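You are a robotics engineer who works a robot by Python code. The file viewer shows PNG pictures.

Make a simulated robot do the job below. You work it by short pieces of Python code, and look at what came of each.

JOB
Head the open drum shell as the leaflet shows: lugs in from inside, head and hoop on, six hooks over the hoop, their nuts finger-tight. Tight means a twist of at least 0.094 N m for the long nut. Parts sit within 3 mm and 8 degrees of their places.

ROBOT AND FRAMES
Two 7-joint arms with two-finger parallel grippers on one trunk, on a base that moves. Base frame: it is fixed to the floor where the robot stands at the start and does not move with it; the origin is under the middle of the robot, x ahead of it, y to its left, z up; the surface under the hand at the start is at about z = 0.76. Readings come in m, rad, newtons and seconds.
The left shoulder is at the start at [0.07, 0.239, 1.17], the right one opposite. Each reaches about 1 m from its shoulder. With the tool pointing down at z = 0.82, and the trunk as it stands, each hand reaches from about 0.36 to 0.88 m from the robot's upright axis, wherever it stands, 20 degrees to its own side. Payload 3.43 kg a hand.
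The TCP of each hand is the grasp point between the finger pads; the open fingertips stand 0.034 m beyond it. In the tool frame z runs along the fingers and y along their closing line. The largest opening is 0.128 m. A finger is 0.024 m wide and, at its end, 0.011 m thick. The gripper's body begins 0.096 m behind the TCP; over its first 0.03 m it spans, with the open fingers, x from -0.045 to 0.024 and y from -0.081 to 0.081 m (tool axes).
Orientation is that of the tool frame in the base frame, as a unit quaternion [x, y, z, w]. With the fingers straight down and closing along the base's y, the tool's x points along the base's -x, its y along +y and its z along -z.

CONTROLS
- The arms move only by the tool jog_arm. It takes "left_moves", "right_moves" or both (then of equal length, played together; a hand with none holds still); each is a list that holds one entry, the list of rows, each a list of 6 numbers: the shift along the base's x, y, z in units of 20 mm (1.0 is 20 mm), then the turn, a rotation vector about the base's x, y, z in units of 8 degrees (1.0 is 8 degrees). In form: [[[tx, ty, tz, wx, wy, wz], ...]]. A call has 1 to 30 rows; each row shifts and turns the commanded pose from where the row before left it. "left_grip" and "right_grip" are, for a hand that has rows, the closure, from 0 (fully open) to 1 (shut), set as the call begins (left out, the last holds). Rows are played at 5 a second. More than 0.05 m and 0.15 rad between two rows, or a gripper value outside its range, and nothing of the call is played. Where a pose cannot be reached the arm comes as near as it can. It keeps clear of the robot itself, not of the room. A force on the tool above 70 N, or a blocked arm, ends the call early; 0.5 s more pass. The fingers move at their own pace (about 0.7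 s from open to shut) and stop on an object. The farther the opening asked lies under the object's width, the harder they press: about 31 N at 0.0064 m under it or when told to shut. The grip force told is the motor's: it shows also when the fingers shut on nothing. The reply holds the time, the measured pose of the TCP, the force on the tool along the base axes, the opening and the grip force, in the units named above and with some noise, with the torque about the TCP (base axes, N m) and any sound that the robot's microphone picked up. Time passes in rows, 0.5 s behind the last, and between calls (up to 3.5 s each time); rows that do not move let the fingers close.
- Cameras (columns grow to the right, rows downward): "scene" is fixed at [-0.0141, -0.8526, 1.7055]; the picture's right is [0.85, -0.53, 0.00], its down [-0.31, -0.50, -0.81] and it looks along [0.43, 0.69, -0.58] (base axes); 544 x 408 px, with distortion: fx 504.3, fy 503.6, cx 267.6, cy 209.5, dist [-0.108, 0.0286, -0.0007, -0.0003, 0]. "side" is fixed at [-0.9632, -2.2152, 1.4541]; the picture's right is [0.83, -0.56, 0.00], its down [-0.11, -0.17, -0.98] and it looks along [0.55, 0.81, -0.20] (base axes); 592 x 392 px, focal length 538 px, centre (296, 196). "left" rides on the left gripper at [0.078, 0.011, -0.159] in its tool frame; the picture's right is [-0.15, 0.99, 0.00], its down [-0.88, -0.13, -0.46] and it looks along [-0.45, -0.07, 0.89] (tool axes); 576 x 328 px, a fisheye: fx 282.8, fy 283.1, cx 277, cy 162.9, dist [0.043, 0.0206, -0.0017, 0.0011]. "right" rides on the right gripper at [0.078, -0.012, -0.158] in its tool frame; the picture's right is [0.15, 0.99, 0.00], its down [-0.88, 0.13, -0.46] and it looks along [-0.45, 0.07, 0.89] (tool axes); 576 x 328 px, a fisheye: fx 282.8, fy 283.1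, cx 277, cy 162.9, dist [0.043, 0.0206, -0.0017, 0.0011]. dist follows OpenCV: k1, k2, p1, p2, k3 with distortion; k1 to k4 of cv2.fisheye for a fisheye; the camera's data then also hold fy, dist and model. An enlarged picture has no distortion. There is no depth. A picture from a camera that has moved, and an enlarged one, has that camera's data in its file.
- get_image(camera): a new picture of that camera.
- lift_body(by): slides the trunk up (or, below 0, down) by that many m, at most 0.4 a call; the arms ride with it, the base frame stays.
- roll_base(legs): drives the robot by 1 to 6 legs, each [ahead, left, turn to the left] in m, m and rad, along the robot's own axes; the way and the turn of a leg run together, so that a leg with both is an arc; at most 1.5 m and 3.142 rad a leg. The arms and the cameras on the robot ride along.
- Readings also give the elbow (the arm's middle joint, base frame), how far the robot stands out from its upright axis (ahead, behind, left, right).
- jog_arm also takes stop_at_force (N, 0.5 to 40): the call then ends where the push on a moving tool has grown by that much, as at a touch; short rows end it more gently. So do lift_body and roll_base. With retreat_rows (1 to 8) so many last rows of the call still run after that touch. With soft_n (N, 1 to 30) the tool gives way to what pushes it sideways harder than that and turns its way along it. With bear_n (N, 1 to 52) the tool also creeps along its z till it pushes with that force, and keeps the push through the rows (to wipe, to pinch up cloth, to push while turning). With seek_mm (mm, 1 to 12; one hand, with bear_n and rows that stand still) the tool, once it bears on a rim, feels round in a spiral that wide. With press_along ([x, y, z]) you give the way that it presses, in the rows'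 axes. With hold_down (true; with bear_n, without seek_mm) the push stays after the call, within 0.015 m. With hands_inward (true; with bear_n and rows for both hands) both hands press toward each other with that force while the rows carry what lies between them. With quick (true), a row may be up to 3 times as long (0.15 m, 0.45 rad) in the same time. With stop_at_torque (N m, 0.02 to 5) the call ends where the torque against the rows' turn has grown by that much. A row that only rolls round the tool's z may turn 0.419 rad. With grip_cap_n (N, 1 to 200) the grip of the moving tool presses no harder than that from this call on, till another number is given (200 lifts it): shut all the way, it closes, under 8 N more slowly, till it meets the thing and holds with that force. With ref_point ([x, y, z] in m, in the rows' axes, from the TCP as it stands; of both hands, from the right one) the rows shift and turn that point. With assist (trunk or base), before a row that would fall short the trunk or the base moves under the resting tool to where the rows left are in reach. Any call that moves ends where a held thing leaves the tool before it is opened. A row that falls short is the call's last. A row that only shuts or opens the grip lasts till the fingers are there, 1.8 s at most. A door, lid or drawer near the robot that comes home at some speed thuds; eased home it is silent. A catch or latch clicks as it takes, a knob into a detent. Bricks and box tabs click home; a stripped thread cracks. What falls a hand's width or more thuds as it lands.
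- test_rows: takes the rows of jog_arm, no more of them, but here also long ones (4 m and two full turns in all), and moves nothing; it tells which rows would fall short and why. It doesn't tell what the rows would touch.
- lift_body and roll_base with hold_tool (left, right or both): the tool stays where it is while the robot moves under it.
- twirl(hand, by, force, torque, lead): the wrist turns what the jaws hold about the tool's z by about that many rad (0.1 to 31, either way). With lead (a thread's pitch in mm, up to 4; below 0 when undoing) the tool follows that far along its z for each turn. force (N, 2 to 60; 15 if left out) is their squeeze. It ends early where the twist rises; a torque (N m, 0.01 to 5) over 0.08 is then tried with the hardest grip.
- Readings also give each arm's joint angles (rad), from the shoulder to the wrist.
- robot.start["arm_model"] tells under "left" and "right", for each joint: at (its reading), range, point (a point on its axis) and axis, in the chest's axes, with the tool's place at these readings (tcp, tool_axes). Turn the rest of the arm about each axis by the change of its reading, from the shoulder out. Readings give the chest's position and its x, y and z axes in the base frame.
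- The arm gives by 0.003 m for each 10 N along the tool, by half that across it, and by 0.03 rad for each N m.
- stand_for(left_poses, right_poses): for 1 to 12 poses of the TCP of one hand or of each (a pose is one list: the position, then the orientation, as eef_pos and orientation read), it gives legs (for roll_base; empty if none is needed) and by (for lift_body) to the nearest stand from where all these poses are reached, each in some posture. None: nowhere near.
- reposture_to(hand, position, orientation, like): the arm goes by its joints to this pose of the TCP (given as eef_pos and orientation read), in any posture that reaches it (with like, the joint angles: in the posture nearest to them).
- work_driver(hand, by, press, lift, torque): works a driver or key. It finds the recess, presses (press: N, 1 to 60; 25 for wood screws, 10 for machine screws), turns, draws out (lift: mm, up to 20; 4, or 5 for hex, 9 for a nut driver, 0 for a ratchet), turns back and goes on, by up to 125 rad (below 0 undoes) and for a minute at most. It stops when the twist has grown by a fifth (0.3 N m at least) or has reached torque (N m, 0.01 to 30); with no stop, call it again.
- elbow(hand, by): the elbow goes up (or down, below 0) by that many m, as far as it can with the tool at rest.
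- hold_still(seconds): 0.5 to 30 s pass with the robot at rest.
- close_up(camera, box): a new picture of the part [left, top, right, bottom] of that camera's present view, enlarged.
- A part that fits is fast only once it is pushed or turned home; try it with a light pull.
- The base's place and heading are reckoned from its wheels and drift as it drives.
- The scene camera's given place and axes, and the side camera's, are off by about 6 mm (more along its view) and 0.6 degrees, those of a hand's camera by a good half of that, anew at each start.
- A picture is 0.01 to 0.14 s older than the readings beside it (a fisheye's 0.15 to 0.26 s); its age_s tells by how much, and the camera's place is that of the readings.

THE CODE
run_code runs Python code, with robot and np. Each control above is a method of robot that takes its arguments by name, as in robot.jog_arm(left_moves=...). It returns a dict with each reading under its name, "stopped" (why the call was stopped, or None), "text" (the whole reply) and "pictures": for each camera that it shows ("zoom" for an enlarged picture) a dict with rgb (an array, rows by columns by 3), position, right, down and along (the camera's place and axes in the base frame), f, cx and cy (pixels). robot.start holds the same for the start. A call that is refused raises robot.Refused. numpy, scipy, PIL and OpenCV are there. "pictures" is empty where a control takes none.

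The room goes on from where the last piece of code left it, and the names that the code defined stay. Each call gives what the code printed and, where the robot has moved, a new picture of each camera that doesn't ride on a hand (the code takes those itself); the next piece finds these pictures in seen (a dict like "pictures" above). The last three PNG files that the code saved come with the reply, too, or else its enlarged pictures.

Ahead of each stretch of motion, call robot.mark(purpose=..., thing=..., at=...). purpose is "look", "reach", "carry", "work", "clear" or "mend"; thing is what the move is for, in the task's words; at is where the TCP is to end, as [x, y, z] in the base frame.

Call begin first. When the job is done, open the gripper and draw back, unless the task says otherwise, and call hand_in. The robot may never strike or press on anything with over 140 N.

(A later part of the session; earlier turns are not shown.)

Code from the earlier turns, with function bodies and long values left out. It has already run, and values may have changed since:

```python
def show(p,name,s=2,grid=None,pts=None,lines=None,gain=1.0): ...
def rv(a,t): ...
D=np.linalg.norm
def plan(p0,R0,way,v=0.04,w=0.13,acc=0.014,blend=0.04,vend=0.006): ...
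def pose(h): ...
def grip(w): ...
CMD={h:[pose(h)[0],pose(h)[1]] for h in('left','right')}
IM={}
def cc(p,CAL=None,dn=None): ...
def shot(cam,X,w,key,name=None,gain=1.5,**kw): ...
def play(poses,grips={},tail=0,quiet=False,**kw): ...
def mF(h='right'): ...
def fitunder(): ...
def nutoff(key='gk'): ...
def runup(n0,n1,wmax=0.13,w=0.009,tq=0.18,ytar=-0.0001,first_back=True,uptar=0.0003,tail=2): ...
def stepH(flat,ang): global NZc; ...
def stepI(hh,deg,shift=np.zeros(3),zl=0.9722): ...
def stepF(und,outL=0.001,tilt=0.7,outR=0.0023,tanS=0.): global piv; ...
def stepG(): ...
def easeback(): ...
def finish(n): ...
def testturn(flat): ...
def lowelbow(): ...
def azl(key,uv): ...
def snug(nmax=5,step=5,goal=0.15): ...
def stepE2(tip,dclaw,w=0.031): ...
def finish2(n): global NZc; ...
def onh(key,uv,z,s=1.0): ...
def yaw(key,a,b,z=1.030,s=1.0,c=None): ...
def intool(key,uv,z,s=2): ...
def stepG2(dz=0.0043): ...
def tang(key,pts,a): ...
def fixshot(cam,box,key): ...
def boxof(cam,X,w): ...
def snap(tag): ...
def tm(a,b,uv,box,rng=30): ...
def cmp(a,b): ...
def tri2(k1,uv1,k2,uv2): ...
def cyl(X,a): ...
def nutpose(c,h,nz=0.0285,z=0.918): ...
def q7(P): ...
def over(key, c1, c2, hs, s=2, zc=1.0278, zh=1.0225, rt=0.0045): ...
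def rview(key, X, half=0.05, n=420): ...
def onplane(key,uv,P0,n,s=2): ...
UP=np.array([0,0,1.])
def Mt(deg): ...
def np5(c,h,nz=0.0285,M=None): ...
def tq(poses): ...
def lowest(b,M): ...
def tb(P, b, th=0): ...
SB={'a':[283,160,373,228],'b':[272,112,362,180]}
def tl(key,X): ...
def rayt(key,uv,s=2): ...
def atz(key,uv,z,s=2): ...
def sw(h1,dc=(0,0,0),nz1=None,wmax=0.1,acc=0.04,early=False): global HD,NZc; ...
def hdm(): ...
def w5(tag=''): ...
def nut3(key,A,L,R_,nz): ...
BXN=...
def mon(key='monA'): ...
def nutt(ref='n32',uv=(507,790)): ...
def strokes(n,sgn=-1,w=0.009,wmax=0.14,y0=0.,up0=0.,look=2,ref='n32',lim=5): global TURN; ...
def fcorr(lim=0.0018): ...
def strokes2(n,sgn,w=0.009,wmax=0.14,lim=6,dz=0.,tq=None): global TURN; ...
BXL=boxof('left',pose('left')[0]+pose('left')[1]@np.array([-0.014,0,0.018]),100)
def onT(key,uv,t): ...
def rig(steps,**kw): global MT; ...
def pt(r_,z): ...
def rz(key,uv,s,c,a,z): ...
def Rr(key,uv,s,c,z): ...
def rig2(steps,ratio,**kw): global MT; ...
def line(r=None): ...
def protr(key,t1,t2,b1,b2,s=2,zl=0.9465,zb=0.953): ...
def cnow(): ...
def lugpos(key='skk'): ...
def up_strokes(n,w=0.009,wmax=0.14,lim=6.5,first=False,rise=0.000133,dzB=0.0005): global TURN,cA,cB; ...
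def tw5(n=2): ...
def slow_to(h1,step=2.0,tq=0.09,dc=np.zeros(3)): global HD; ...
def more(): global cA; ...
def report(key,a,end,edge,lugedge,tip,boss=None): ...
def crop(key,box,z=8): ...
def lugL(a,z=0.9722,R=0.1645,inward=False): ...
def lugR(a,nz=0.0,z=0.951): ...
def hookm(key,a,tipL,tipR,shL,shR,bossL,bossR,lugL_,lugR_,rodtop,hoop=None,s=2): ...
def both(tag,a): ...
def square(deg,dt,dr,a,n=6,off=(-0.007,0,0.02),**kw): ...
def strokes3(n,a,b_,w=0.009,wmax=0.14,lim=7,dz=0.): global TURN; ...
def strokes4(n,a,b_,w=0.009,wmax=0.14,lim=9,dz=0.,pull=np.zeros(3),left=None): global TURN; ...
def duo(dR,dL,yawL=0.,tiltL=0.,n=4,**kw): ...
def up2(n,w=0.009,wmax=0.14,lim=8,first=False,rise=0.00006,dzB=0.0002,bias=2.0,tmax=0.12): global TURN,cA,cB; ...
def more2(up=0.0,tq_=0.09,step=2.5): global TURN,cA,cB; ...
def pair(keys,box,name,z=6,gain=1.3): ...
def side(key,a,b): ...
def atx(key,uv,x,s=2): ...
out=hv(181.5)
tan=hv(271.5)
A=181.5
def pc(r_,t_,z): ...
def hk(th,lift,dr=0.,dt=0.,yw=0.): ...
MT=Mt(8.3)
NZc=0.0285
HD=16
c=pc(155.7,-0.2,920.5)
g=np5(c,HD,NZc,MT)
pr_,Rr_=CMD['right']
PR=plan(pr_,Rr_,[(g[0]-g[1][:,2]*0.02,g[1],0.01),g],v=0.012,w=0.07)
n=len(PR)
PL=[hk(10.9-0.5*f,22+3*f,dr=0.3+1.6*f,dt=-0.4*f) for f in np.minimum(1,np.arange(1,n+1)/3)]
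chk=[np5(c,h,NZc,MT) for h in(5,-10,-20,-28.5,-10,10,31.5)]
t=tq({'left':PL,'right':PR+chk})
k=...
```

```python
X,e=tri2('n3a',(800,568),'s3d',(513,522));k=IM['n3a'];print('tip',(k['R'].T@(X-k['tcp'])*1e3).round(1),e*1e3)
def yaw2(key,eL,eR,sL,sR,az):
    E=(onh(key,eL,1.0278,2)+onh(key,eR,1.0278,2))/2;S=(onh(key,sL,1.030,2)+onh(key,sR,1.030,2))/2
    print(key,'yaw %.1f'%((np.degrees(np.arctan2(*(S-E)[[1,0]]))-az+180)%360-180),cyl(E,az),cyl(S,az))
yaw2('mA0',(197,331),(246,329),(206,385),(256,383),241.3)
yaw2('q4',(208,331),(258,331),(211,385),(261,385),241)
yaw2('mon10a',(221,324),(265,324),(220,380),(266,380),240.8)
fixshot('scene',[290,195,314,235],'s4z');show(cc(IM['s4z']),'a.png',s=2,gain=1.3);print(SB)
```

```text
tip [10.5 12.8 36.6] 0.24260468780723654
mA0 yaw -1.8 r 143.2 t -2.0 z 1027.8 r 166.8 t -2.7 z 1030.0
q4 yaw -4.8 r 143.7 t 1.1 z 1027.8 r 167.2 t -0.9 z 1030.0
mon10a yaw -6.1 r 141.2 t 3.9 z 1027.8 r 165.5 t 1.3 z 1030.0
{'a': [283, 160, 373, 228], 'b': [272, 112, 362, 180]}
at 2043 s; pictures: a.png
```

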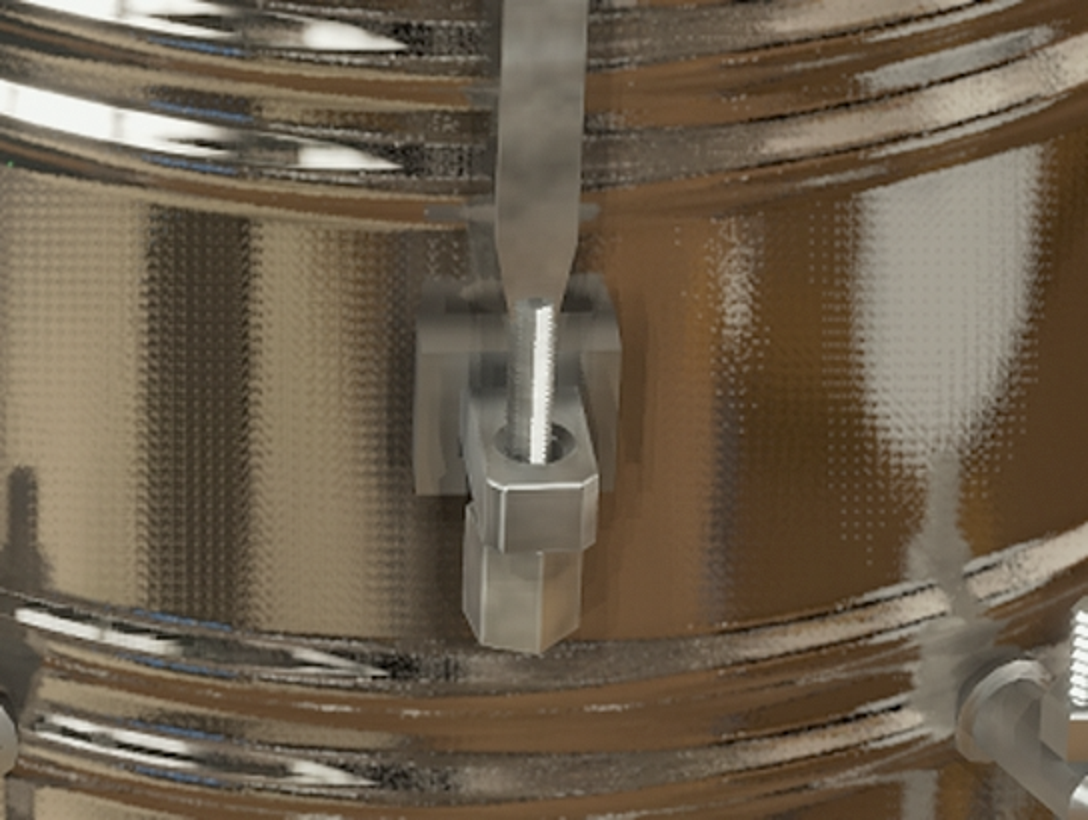

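```python
p,R=CMD['right'];TURN=0
r=play({'right':[(p+R[:,2]*0.0005,R)]*2+[(q[0]+R[:,2]*0.0005,q[1]) for q in sw(-28.5,wmax=0.1,acc=0.04)]},{'right':1.0},quiet=True);TURN-=44.5;w5('%d'%TURN)
if not r['stopped'] and D(mF())<6 and 0.011<r['right_gripper_width']<0.0134:
    print(strokes4(2,31.5,-28.5,lim=6))
fixshot('right',BXN,'n3b');show(cc(IM['n3b']),'a.png',s=1.5,gain=1.5)
fixshot('left',BXL,'h3m');show(cc(IM['h3m']),'b.png',s=1.5,gain=1.5)
print(cyl(cnow(),A))
```

```text
-44 t 2046 hd -28.5 Fr o -0.0 t -1.1 z -0.3 Tz -0.00 roll 0.00 pit 0.08| Fl o -1.0 t 0.1 z 0.1 Tl -0.03| w 0.0121 wl 0.0094 err [-0.6  1.5 -0.7] [-0.1 -0.   0. ] J567 [-1.475, -1.754, -1.782] 
-104 t 2052 hd -28.4 Fr o -0.3 t 0.9 z 0.1 Tz 0.02 roll 0.10 pit 0.00| Fl o -0.5 t 0.1 z 1.2 Tl -0.06| w 0.0126 wl 0.0094 err [-0.8  1.6 -0.6] [-0.2 -0.   0.1] J567 [-1.504, -1.682, -1.789] 
-164 t 2058 hd -28.6 Fr o -1.1 t -0.3 z -0.1 Tz -0.02 roll 0.03 pit 0.09| Fl o -0.2 t 1.2 z 0.2 Tl 0.00| w 0.0123 wl 0.0094 err [ 0.3 -0.3 -1.5] [-0.2  0.2 -0.2] J567 [-1.504, -1.686, -1.791] 
True
r 155.2 t -0.6 z 920.4
at 2058 s; pictures: scene, side, a.png, b.png
```

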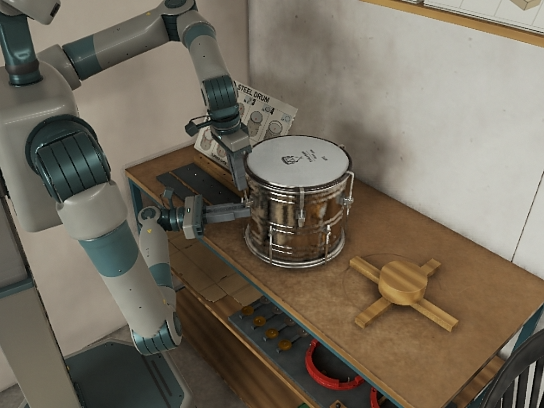

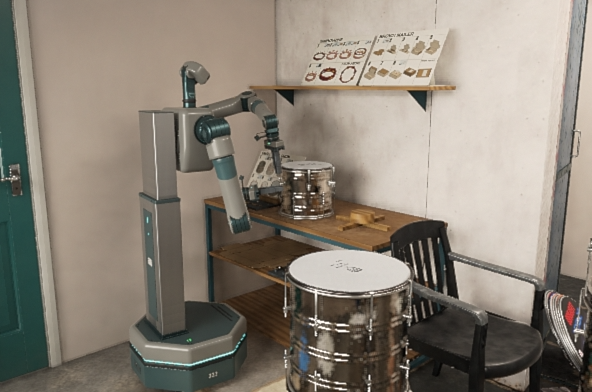

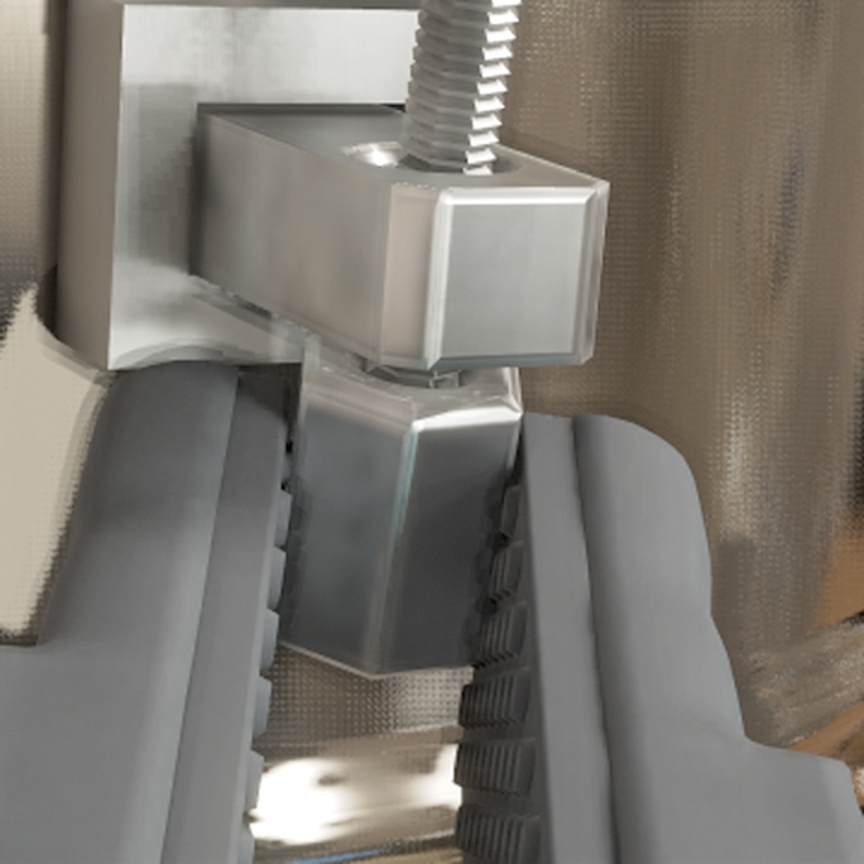

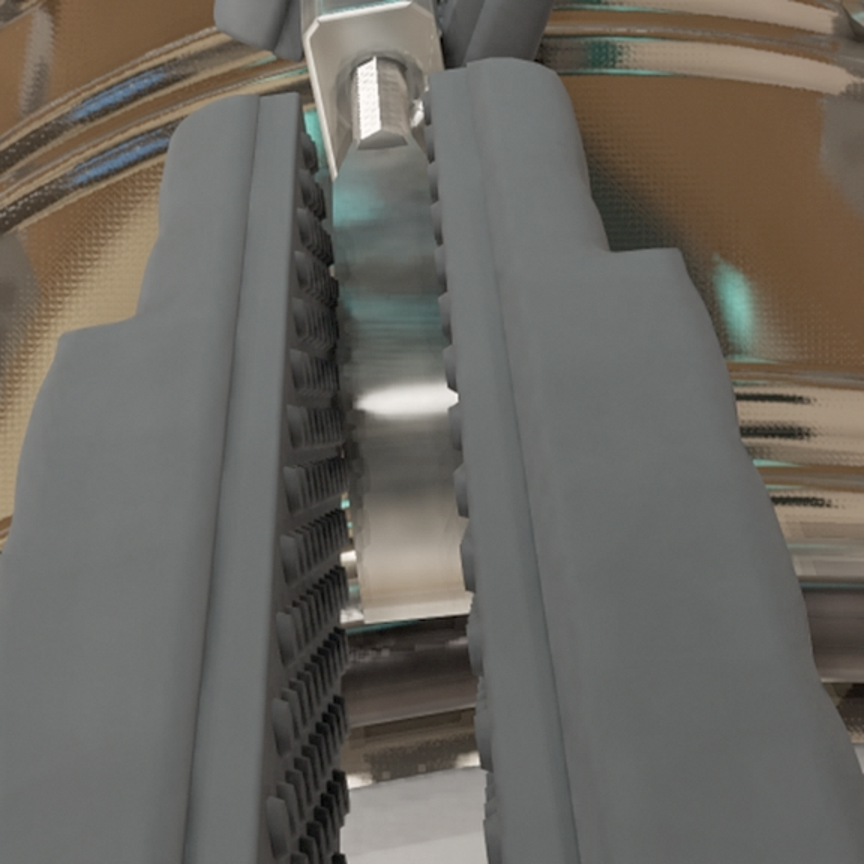

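```python
print(strokes4(7,31.5,-28.5,lim=6))
fixshot('right',BXN,'n3b');show(cc(IM['n3b']),'a.png',s=1.5,gain=1.5)
fixshot('scene',SB['a'],'mA1');fixshot('scene',SB['b'],'mB1')
def watch(ka,kb):
    o={}
    for n_,k0,k,uv,bx in[('h4 claw','mA0',ka,(226,352),(-44,-34,44,44)),('h4 lug',"mA0",ka,(228,720),(-44,-30,44,34)),('h4 boss','mA0',ka,(180,650),(-34,-70,20,70)),('h5 claw','mA0',ka,(806,160),(-64,-40,60,44)),('h5 lug','mA0',ka,(820,490),(-30,-44,40,40)),('h5 boss','mA0',ka,(706,490),(-30,-50,30,56)),('h6 claw','mB0',kb,(836,412),(-54,-32,54,34)),('h1 claw','mB0',kb,(262,272),(-36,-26,36,22))]:
        d,s=tm(k0,k,uv,bx,rng=14);o[n_]=d;print(n_,d,s,end=' | ')
    print();return o
watch('mA1','mB1');print(cyl(cnow(),A))
```

```text
-224 t 2064 hd -28.5 Fr o -0.6 t 0.5 z -0.9 Tz 0.01 roll 0.10 pit -0.03| Fl o -0.3 t -0.9 z 1.8 Tl -0.01| w 0.0125 wl 0.0094 err [-0.3  1.2  0.7] [-0.   0.1  0. ] J567 [-1.499, -1.688, -1.791] 
-284 t 2071 hd -28.6 Fr o -0.1 t 0.3 z -0.2 Tz 0.01 roll 0.12 pit -0.03| Fl o -0.5 t -1.3 z 1.0 Tl 0.00| w 0.0124 wl 0.0094 err [ 0.8  0.6 -0.6] [-0.1 -0.  -0.1] J567 [-1.497, -1.696, -1.787] 
-344 t 2076 hd -28.4 Fr o 1.4 t -1.3 z -0.6 Tz -0.01 roll 0.09 pit 0.01| Fl o -0.7 t 0.1 z 1.6 Tl -0.05| w 0.0124 wl 0.0094 err [ 0.2  0.8 -1.2] [-0.1  0.2  0.1] J567 [-1.494, -1.698, -1.785] 
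-404 t 2083 hd -28.7 Fr o -0.2 t -0.9 z -0.2 Tz -0.00 roll 0.09 pit 0.02| Fl o -2.4 t 0.6 z 1.6 Tl -0.02| w 0.0127 wl 0.0094 err [-0.5  1.5 -0.7] [ 0.1  0.2 -0.2] J567 [-1.496, -1.7, -1.791] 
-464 t 2089 hd -28.3 Fr o -0.0 t -0.2 z -0.5 Tz 0.07 roll 0.09 pit 0.04| Fl o 0.0 t 0.3 z 1.1 Tl -0.01| w 0.0126 wl 0.0094 err [-0.4 -0.1  0.1] [-0.1  0.1  0.2] J567 [-1.497, -1.693, -1.789] 
-524 t 2095 hd -28.3 Fr o 0.2 t -1.5 z -1.2 Tz 0.01 roll 0.12 pit 0.04| Fl o 0.0 t 1.4 z 1.2 Tl -0.06| w 0.0124 wl 0.0094 err [-0.1  0.4 -1.5] [-0.   0.2  0.2] J567 [-1.492, -1.696, -1.789] 
-584 t 2101 hd -28.4 Fr o 0.7 t -0.7 z -0.2 Tz 0.05 roll 0.11 pit -0.02| Fl o 0.0 t 1.1 z 1.9 Tl -0.07| w 0.0124 wl 0.0094 err [-0.1 -0.7 -1.2] [-0.1  0.2  0.1] J567 [-1.491, -1.703, -1.789] 
True
h4 claw [ 0.3 -0.1] 0.99 | h4 lug [-1.9  0.3] 0.95 | h4 boss [-0.7  0.1] 0.91 | h5 claw [ 0.6 -0.1] 0.98 | h5 lug [0.3 0.1] 0.98 | h5 boss [ 0.1 -0. ] 0.97 | h6 claw [ 0.8 -0.1] 0.98 | h1 claw [ 0.4 -0.3] 0.99 | 
r 155.2 t -1.5 z 919.7
at 2101 s; pictures: scene, side, a.png
```

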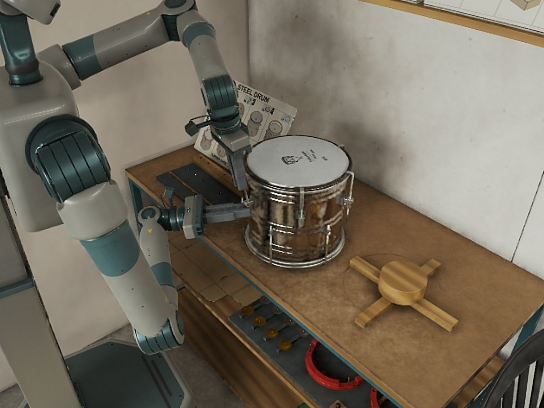

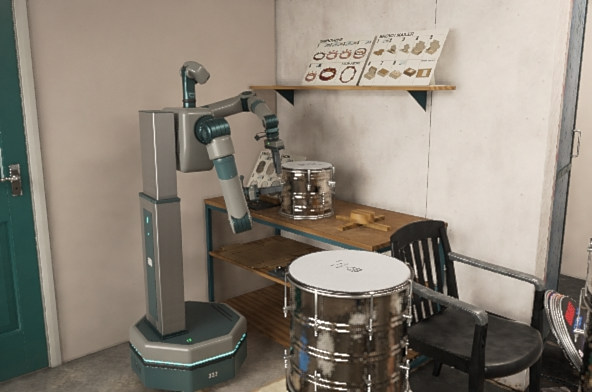

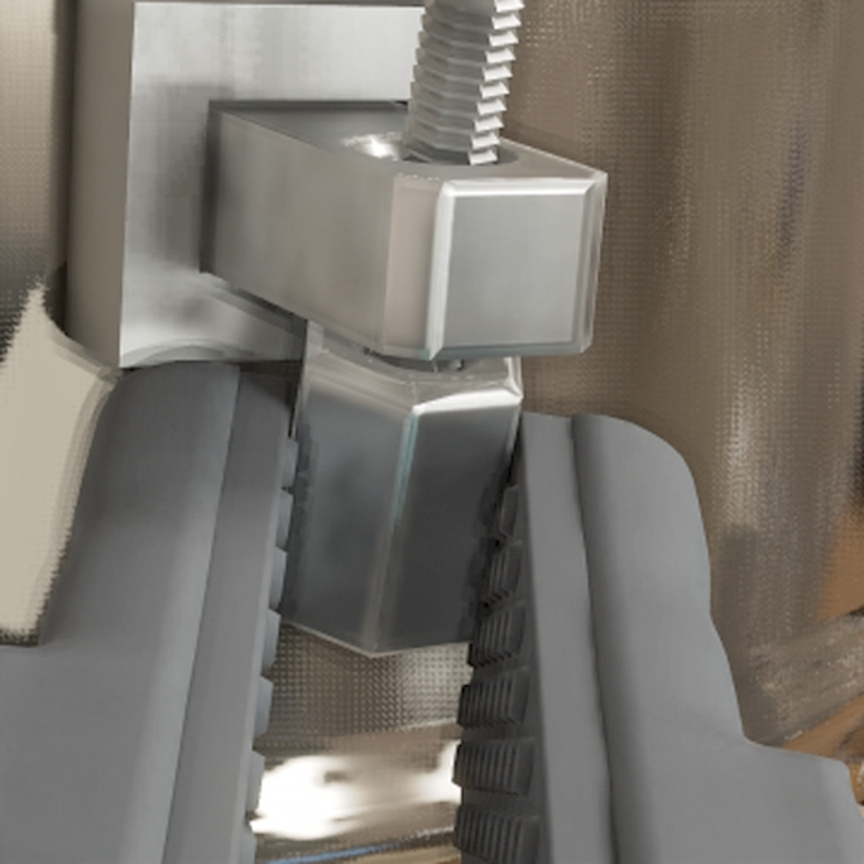

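```python
fixshot('left',BXL,'h3n');pair(['h3j','h3m','h3n'],(180,0,340,460),'a.png',z=2,gain=1.5)
fixshot('scene',[225,165,285,230],'s3f');pair(['s3d','s3f'],(170,50,300,330),'b.png',z=4)
fixshot('right',BXN,'n3c');show(cc(IM['n3c']),'c.png',s=2,gain=1.5)
print('L',cyl(pose('left')[0],A),cyl(CMD['left'][0],A))
```

```text
L r 181.7 t -2.3 z 1032.0 r 181.7 t -1.2 z 1031.4
at 2101 s; pictures: a.png, b.png, c.png
```

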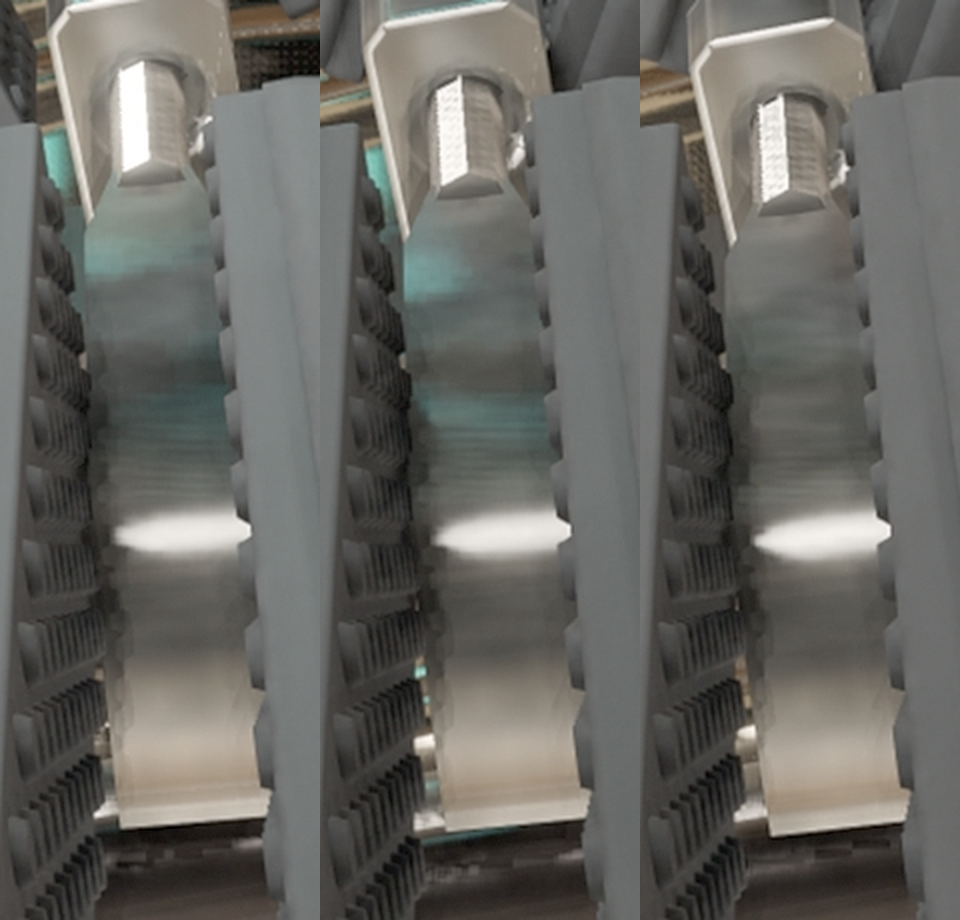

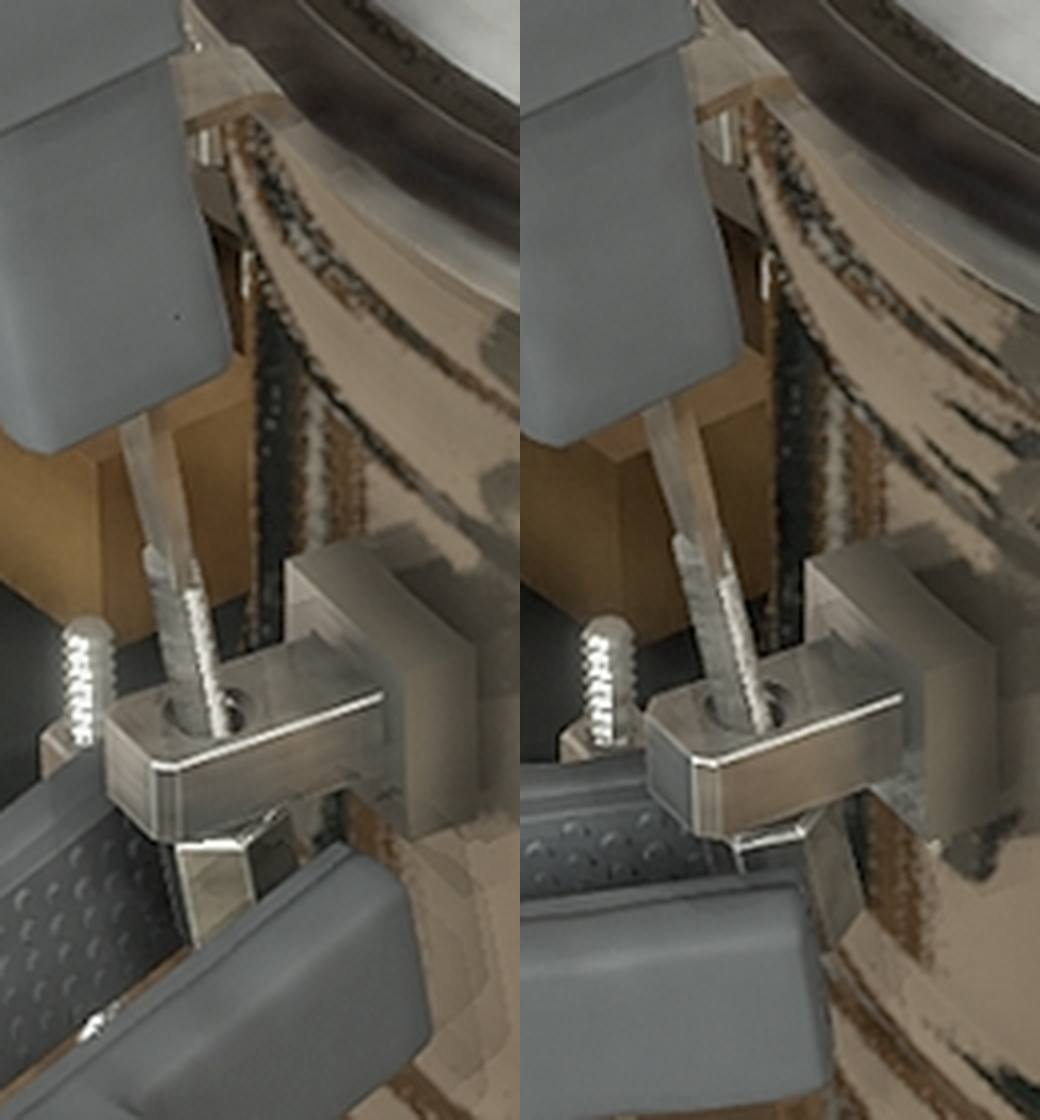

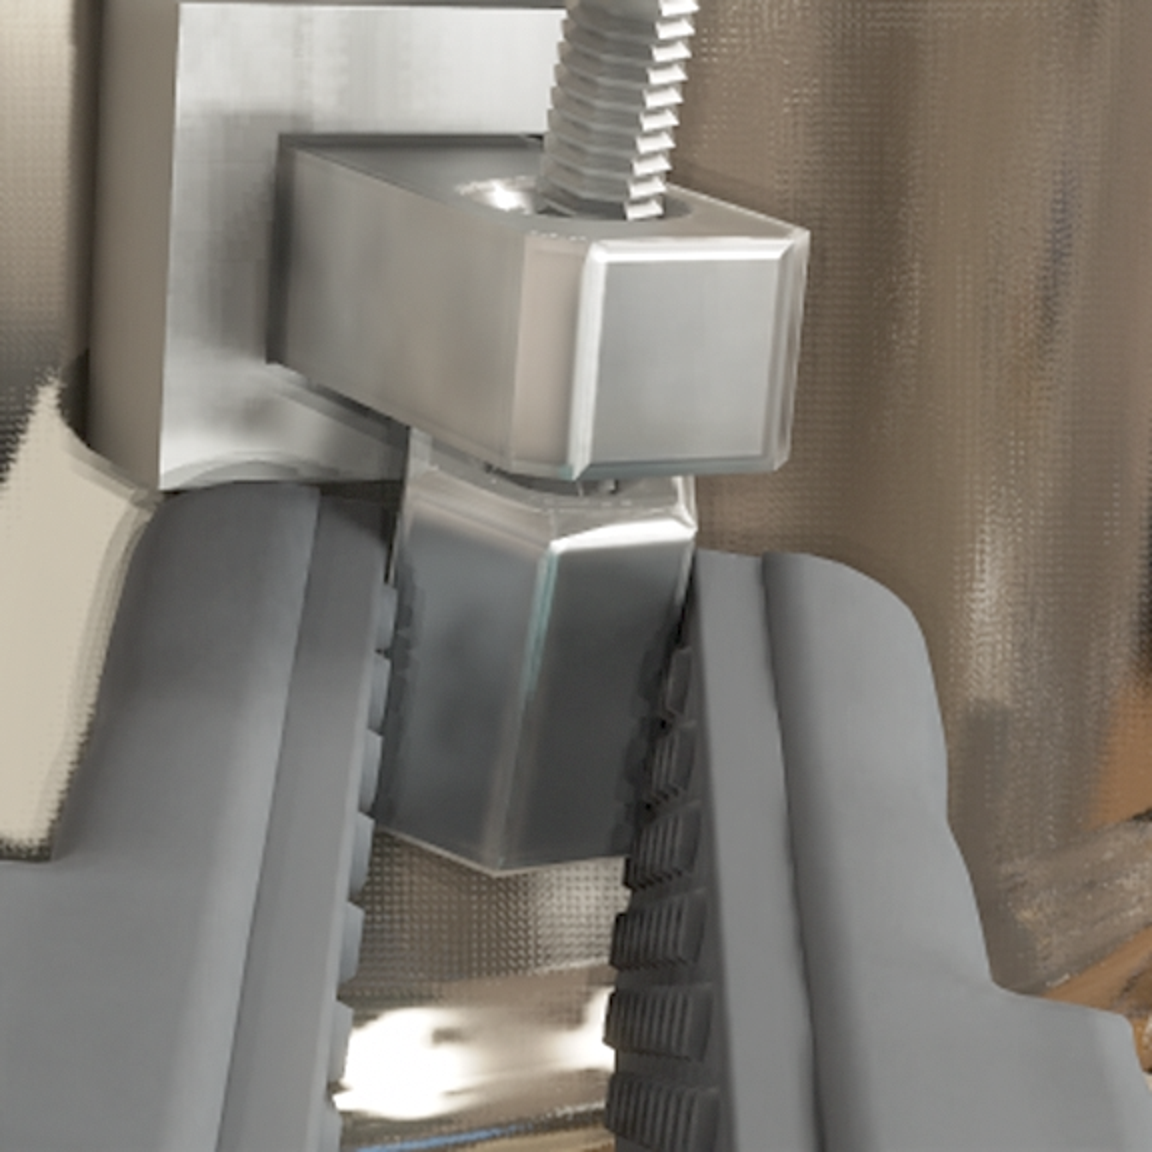

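```python
p,R=CMD['right'];c_end=cnow()
r=play({'right':[(p+out*d,R) for d in(0.0008,0.0018,0.0028,0.0036)]},{'right':1.0},tail=1,quiet=True);w5('pull')
cB=pc(155.8,-0.8,919.6);cA=pc(156.2,-0.8,919.7)
r=play({'right':[tuple(CMD['right'])]+sw(31.5,dc=cA-cnow(),wmax=0.14,acc=0.06)},{'right':grip(0.020)},tail=2,quiet=True);w5('start')
fixshot('right',BXN,'n3d');show(cc(IM['n3d']),'a.png',s=2,gain=1.5)
fixshot('left',BXL,'h3o');pair(['h3j','h3n','h3o'],(180,0,340,460),'b.png',z=2,gain=1.5)
fixshot('scene',[225,165,285,230],'s3g');pair(['s3d','s3g'],(170,50,300,330),'c.png',z=4)
```

```text
pull t 2102 hd -28.3 Fr o -2.7 t -0.2 z -0.3 Tz -0.03 roll 0.04 pit -0.20| Fl o 2.8 t 1.0 z 2.3 Tl 0.01| w 0.0126 wl 0.0094 err [ 2.8 -0.  -1. ] [0.1 0.6 0.2] J567 [-1.496, -1.686, -1.796] 
start t 2105 hd 31.4 Fr o -0.1 t -0.2 z -0.0 Tz 0.01 roll 0.02 pit 0.03| Fl o -0.2 t 0.1 z -0.8 Tl 0.02| w 0.0199 wl 0.0094 err [-0.9 -0.3 -1.4] [-0.3  0.2 -0.1] J567 [-1.401, -0.831, -1.258]
at 2105 s; pictures: scene, side, a.png, b.png, c.png
```

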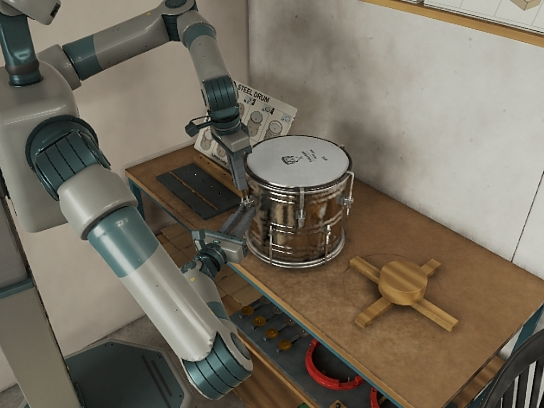

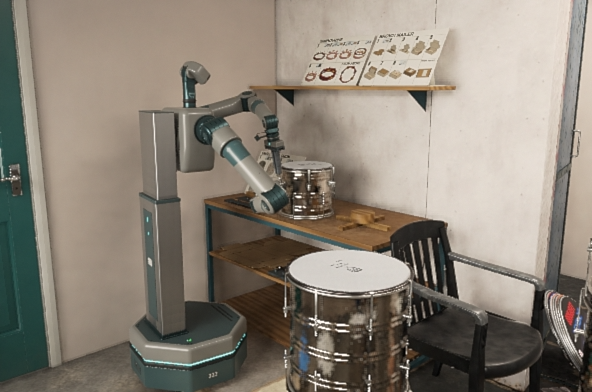

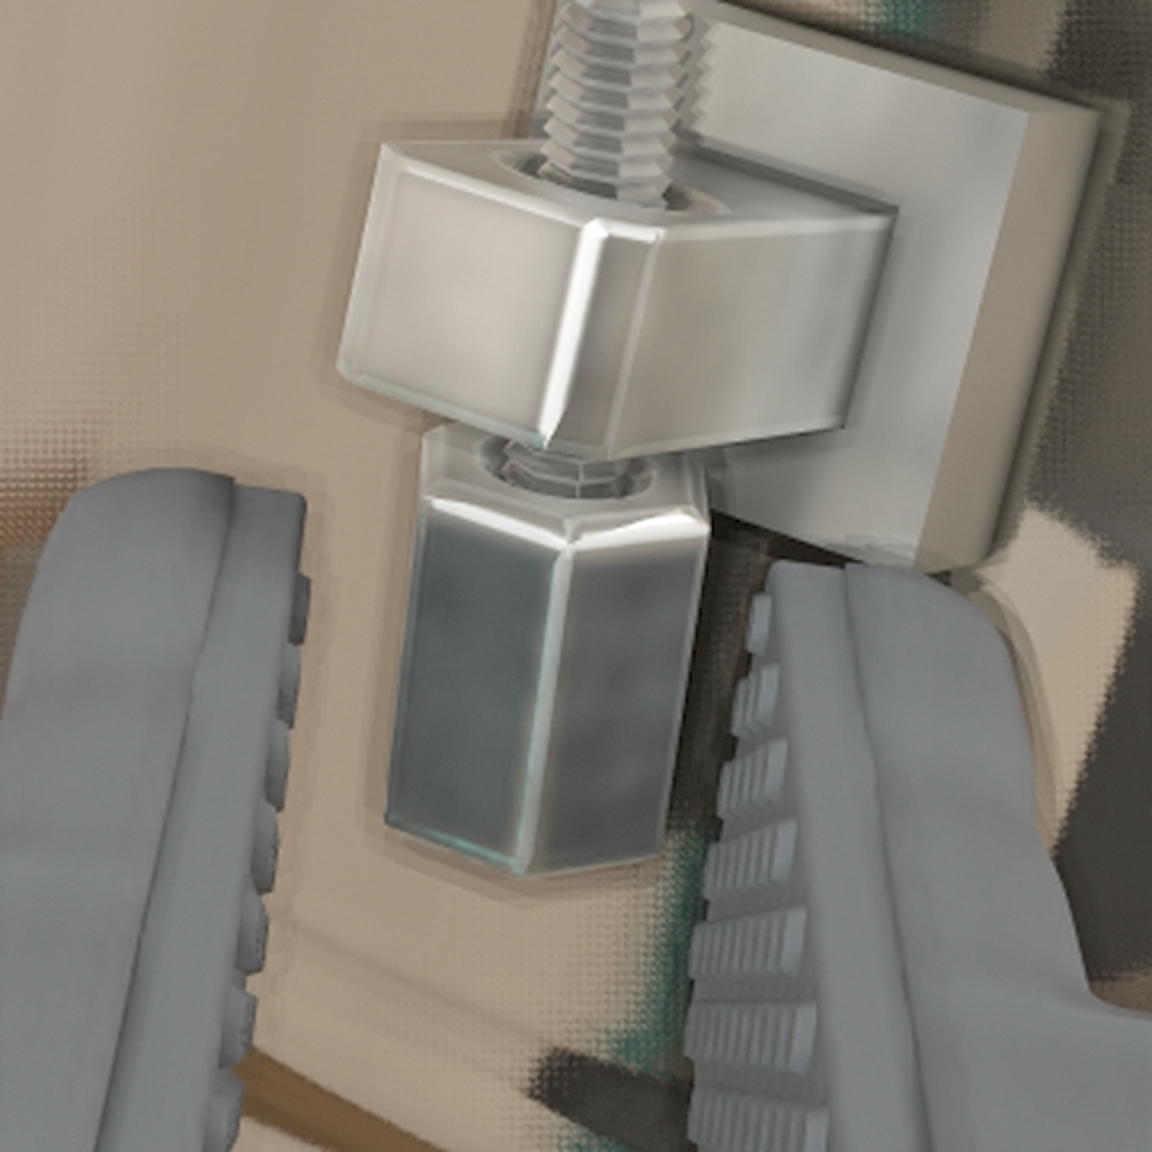

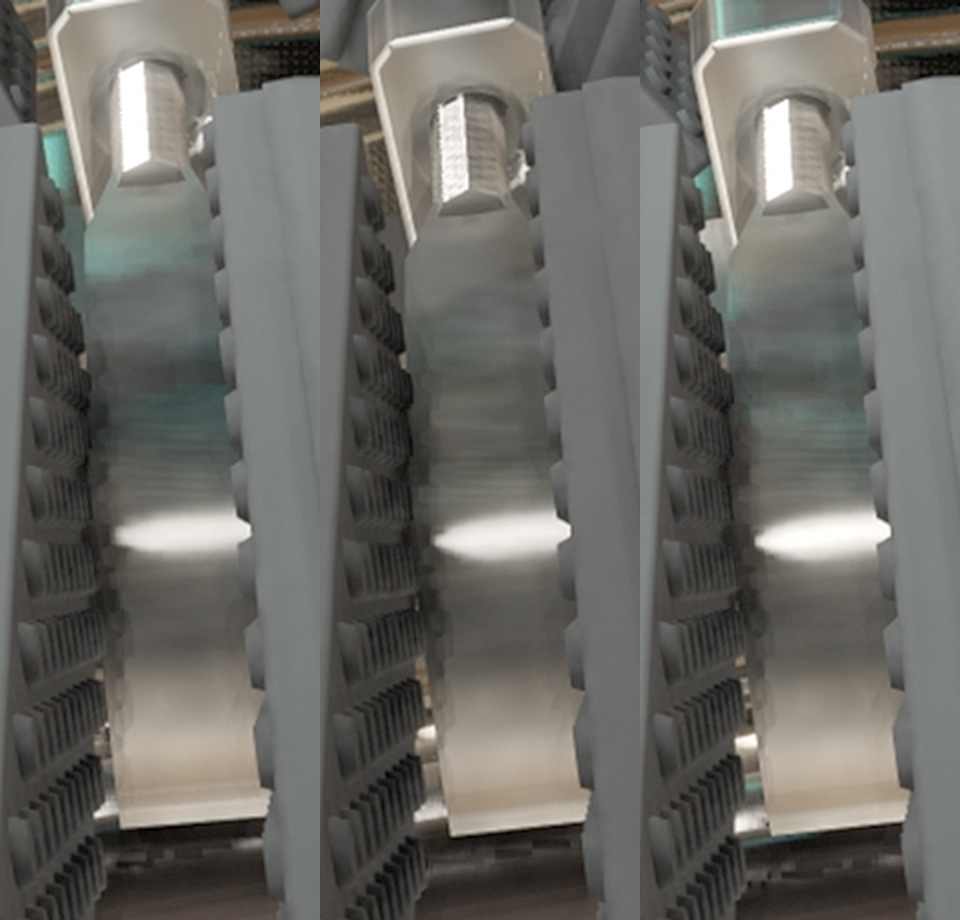

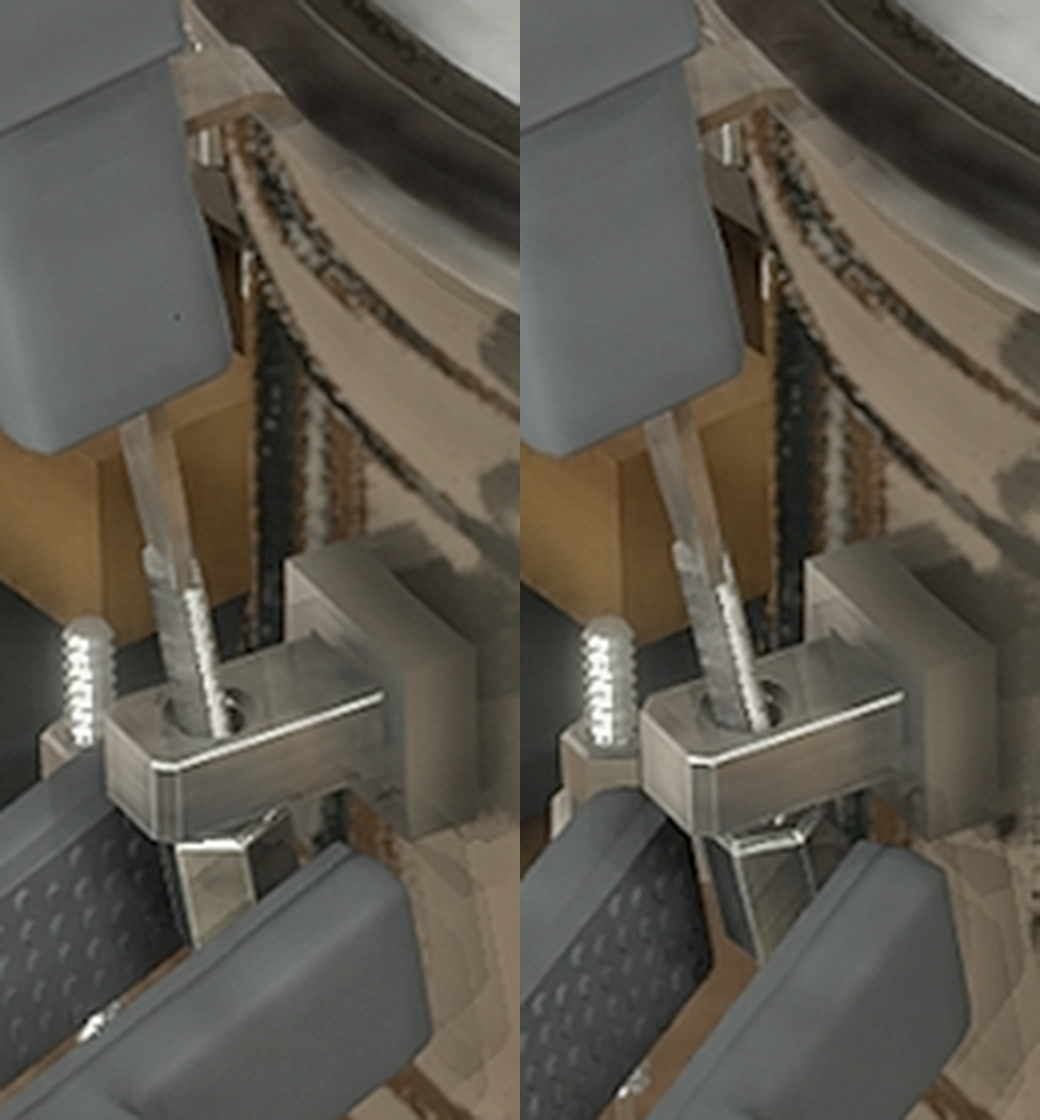

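```python
nut3('n3d',(522,876),(385,824),(664,856),NZc)
k=IM['n3d']
for n_,a,b in[('top front',(568,543),((735-520)/4*2+340,852/4*2+100)),('top CCW',(709,525),((803-520)/4*2+340,838/4*2+100))]:
    X,e=tri2('n3d',a,'s3g',b);print(n_,cyl(X,A),'%.1f'%(e*1e3),(k['R'].T@(X-k['tcp'])*1e3).round(1))
print(tm('s3d','s3g',(420,495),(-30,-40,20,24)),tm('s3d','s3g',(555,460),(-16,-60,30,60)))
```

```text
n3d x -0.2 y 1.1 AF 12.86 front y 1.1
top front r 158.5 t 0.4 z 930.7 0.2 [12.9  1.3 28.9]
top CCW r 152.2 t 4.1 z 932.2 0.0 [13.5  7.8 32.6]
(array([ 8.2, -2.7]), 0.86) (array([ 0. , -0.1]), 0.91)
at 2105 s; pictures: none, as the robot has not moved
```

```python
def lrot(dth,dr=0.,dt=0.,dz=0.,yw=0.,n=3,o=(-0.006,0,0.022)):
    p,R=CMD['left'];g=p+R@np.array(o);P=[]
    for f in np.linspace(0,1,n+1)[1:]:
        Rn=rv(UP,np.radians(yw*f))@Mt(dth*f)@R;P.append((g+(out*dr+tan*dt+UP*dz)*1e-3*f-Rn@np.array(o),Rn))
    return P
cA=pc(155.5,-2.4,919.0);cB=pc(156.4,-1.9,918.9)
p,R=CMD['right'];d=cA-cnow()
r=play({'left':lrot(-2.0,dr=0.3,dt=0.3),'right':[(p+d*f,R) for f in(0.3,0.7,1)]},quiet=True);w5('left')
def down2(n,first=False,w=0.009,wmax=0.14,lim=6,a=31.5,b=-28.5):
    global TURN,cA,cB
    for k in range(n):
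        if not(first and k==0):
            r=play({'right':[tuple(CMD['right'])]+sw(a,dc=cA-cnow(),wmax=wmax,acc=0.06)},{'right':grip(0.020)},quiet=True)
            if r['stopped'] or D(mF())>4: w5('back');return False
        cA=cA-MT[:,2]*0.00013;cB=cB-MT[:,2]*0.00013
        r=play({'right':[tuple(CMD['right'])]+sw(b,dc=cB-cnow(),wmax=wmax,acc=0.06)},{'right':grip(w)},quiet=True);TURN-=60;w5('%d'%TURN)
        if r['stopped'] or D(mF())>lim or not 0.011<r['right_gripper_width']<0.0134: return False
    return True
fixshot('right',BXN,'n3d');fixshot('scene',[225,165,285,230],'s3g')
print(tm('s3d','s3g',(420,495),(-30,-40,20,24)))
print(down2(3,first=True))
fixshot('left',BXL,'h3p');pair(['h3j','h3o','h3p'],(180,0,340,460),'b.png',z=2,gain=1.5)
fixshot('right',BXN,'n3e');pair(['n3d','n3e'],(140,40,480,480),'a.png',z=2,gain=1.5)
fixshot('scene',[225,165,285,230],'s3h');print(tm('s3d','s3h',(420,495),(-30,-40,20,24)))
```

```text
left t 2107 hd 31.5 Fr o -0.5 t 0.5 z -0.3 Tz -0.01 roll -0.03 pit -0.02| Fl o -1.2 t 1.4 z 0.8 Tl 0.00| w 0.0199 wl 0.0094 err [-1.2 -0.1 -1.3] [-0.3  0.1 -0. ] J567 [-1.398, -0.831, -1.265] 
(array([-0.2,  0. ]), 0.91)
-644 t 2110 hd -28.5 Fr o -4.1 t 1.0 z 0.6 Tz -0.01 roll 0.13 pit -0.08| Fl o -1.1 t -0.9 z 1.2 Tl -0.03| w 0.0123 wl 0.0094 err [ 1.7 -1.  -0.8] [-0.2  0.2  0. ] J567 [-1.508, -1.676, -1.787] 
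-704 t 2116 hd -28.6 Fr o -1.6 t 1.8 z -0.2 Tz -0.03 roll 0.09 pit -0.13| Fl o 0.3 t -1.4 z 1.4 Tl 0.02| w 0.0126 wl 0.0094 err [ 1.3  0.8 -1.3] [-0.   0.1 -0.1] J567 [-1.506, -1.679, -1.785] 
-764 t 2121 hd -28.3 Fr o -3.7 t 1.8 z -0.2 Tz 0.02 roll 0.08 pit -0.10| Fl o 0.9 t -0.8 z 0.7 Tl -0.02| w 0.0124 wl 0.0094 err [ 1.6  0.3 -1. ] [0.  0.4 0.2] J567 [-1.501, -1.677, -1.787] 
True
(array([-2.1, -0. ]), 0.61)
at 2121 s; pictures: scene, side, b.png, a.png
```

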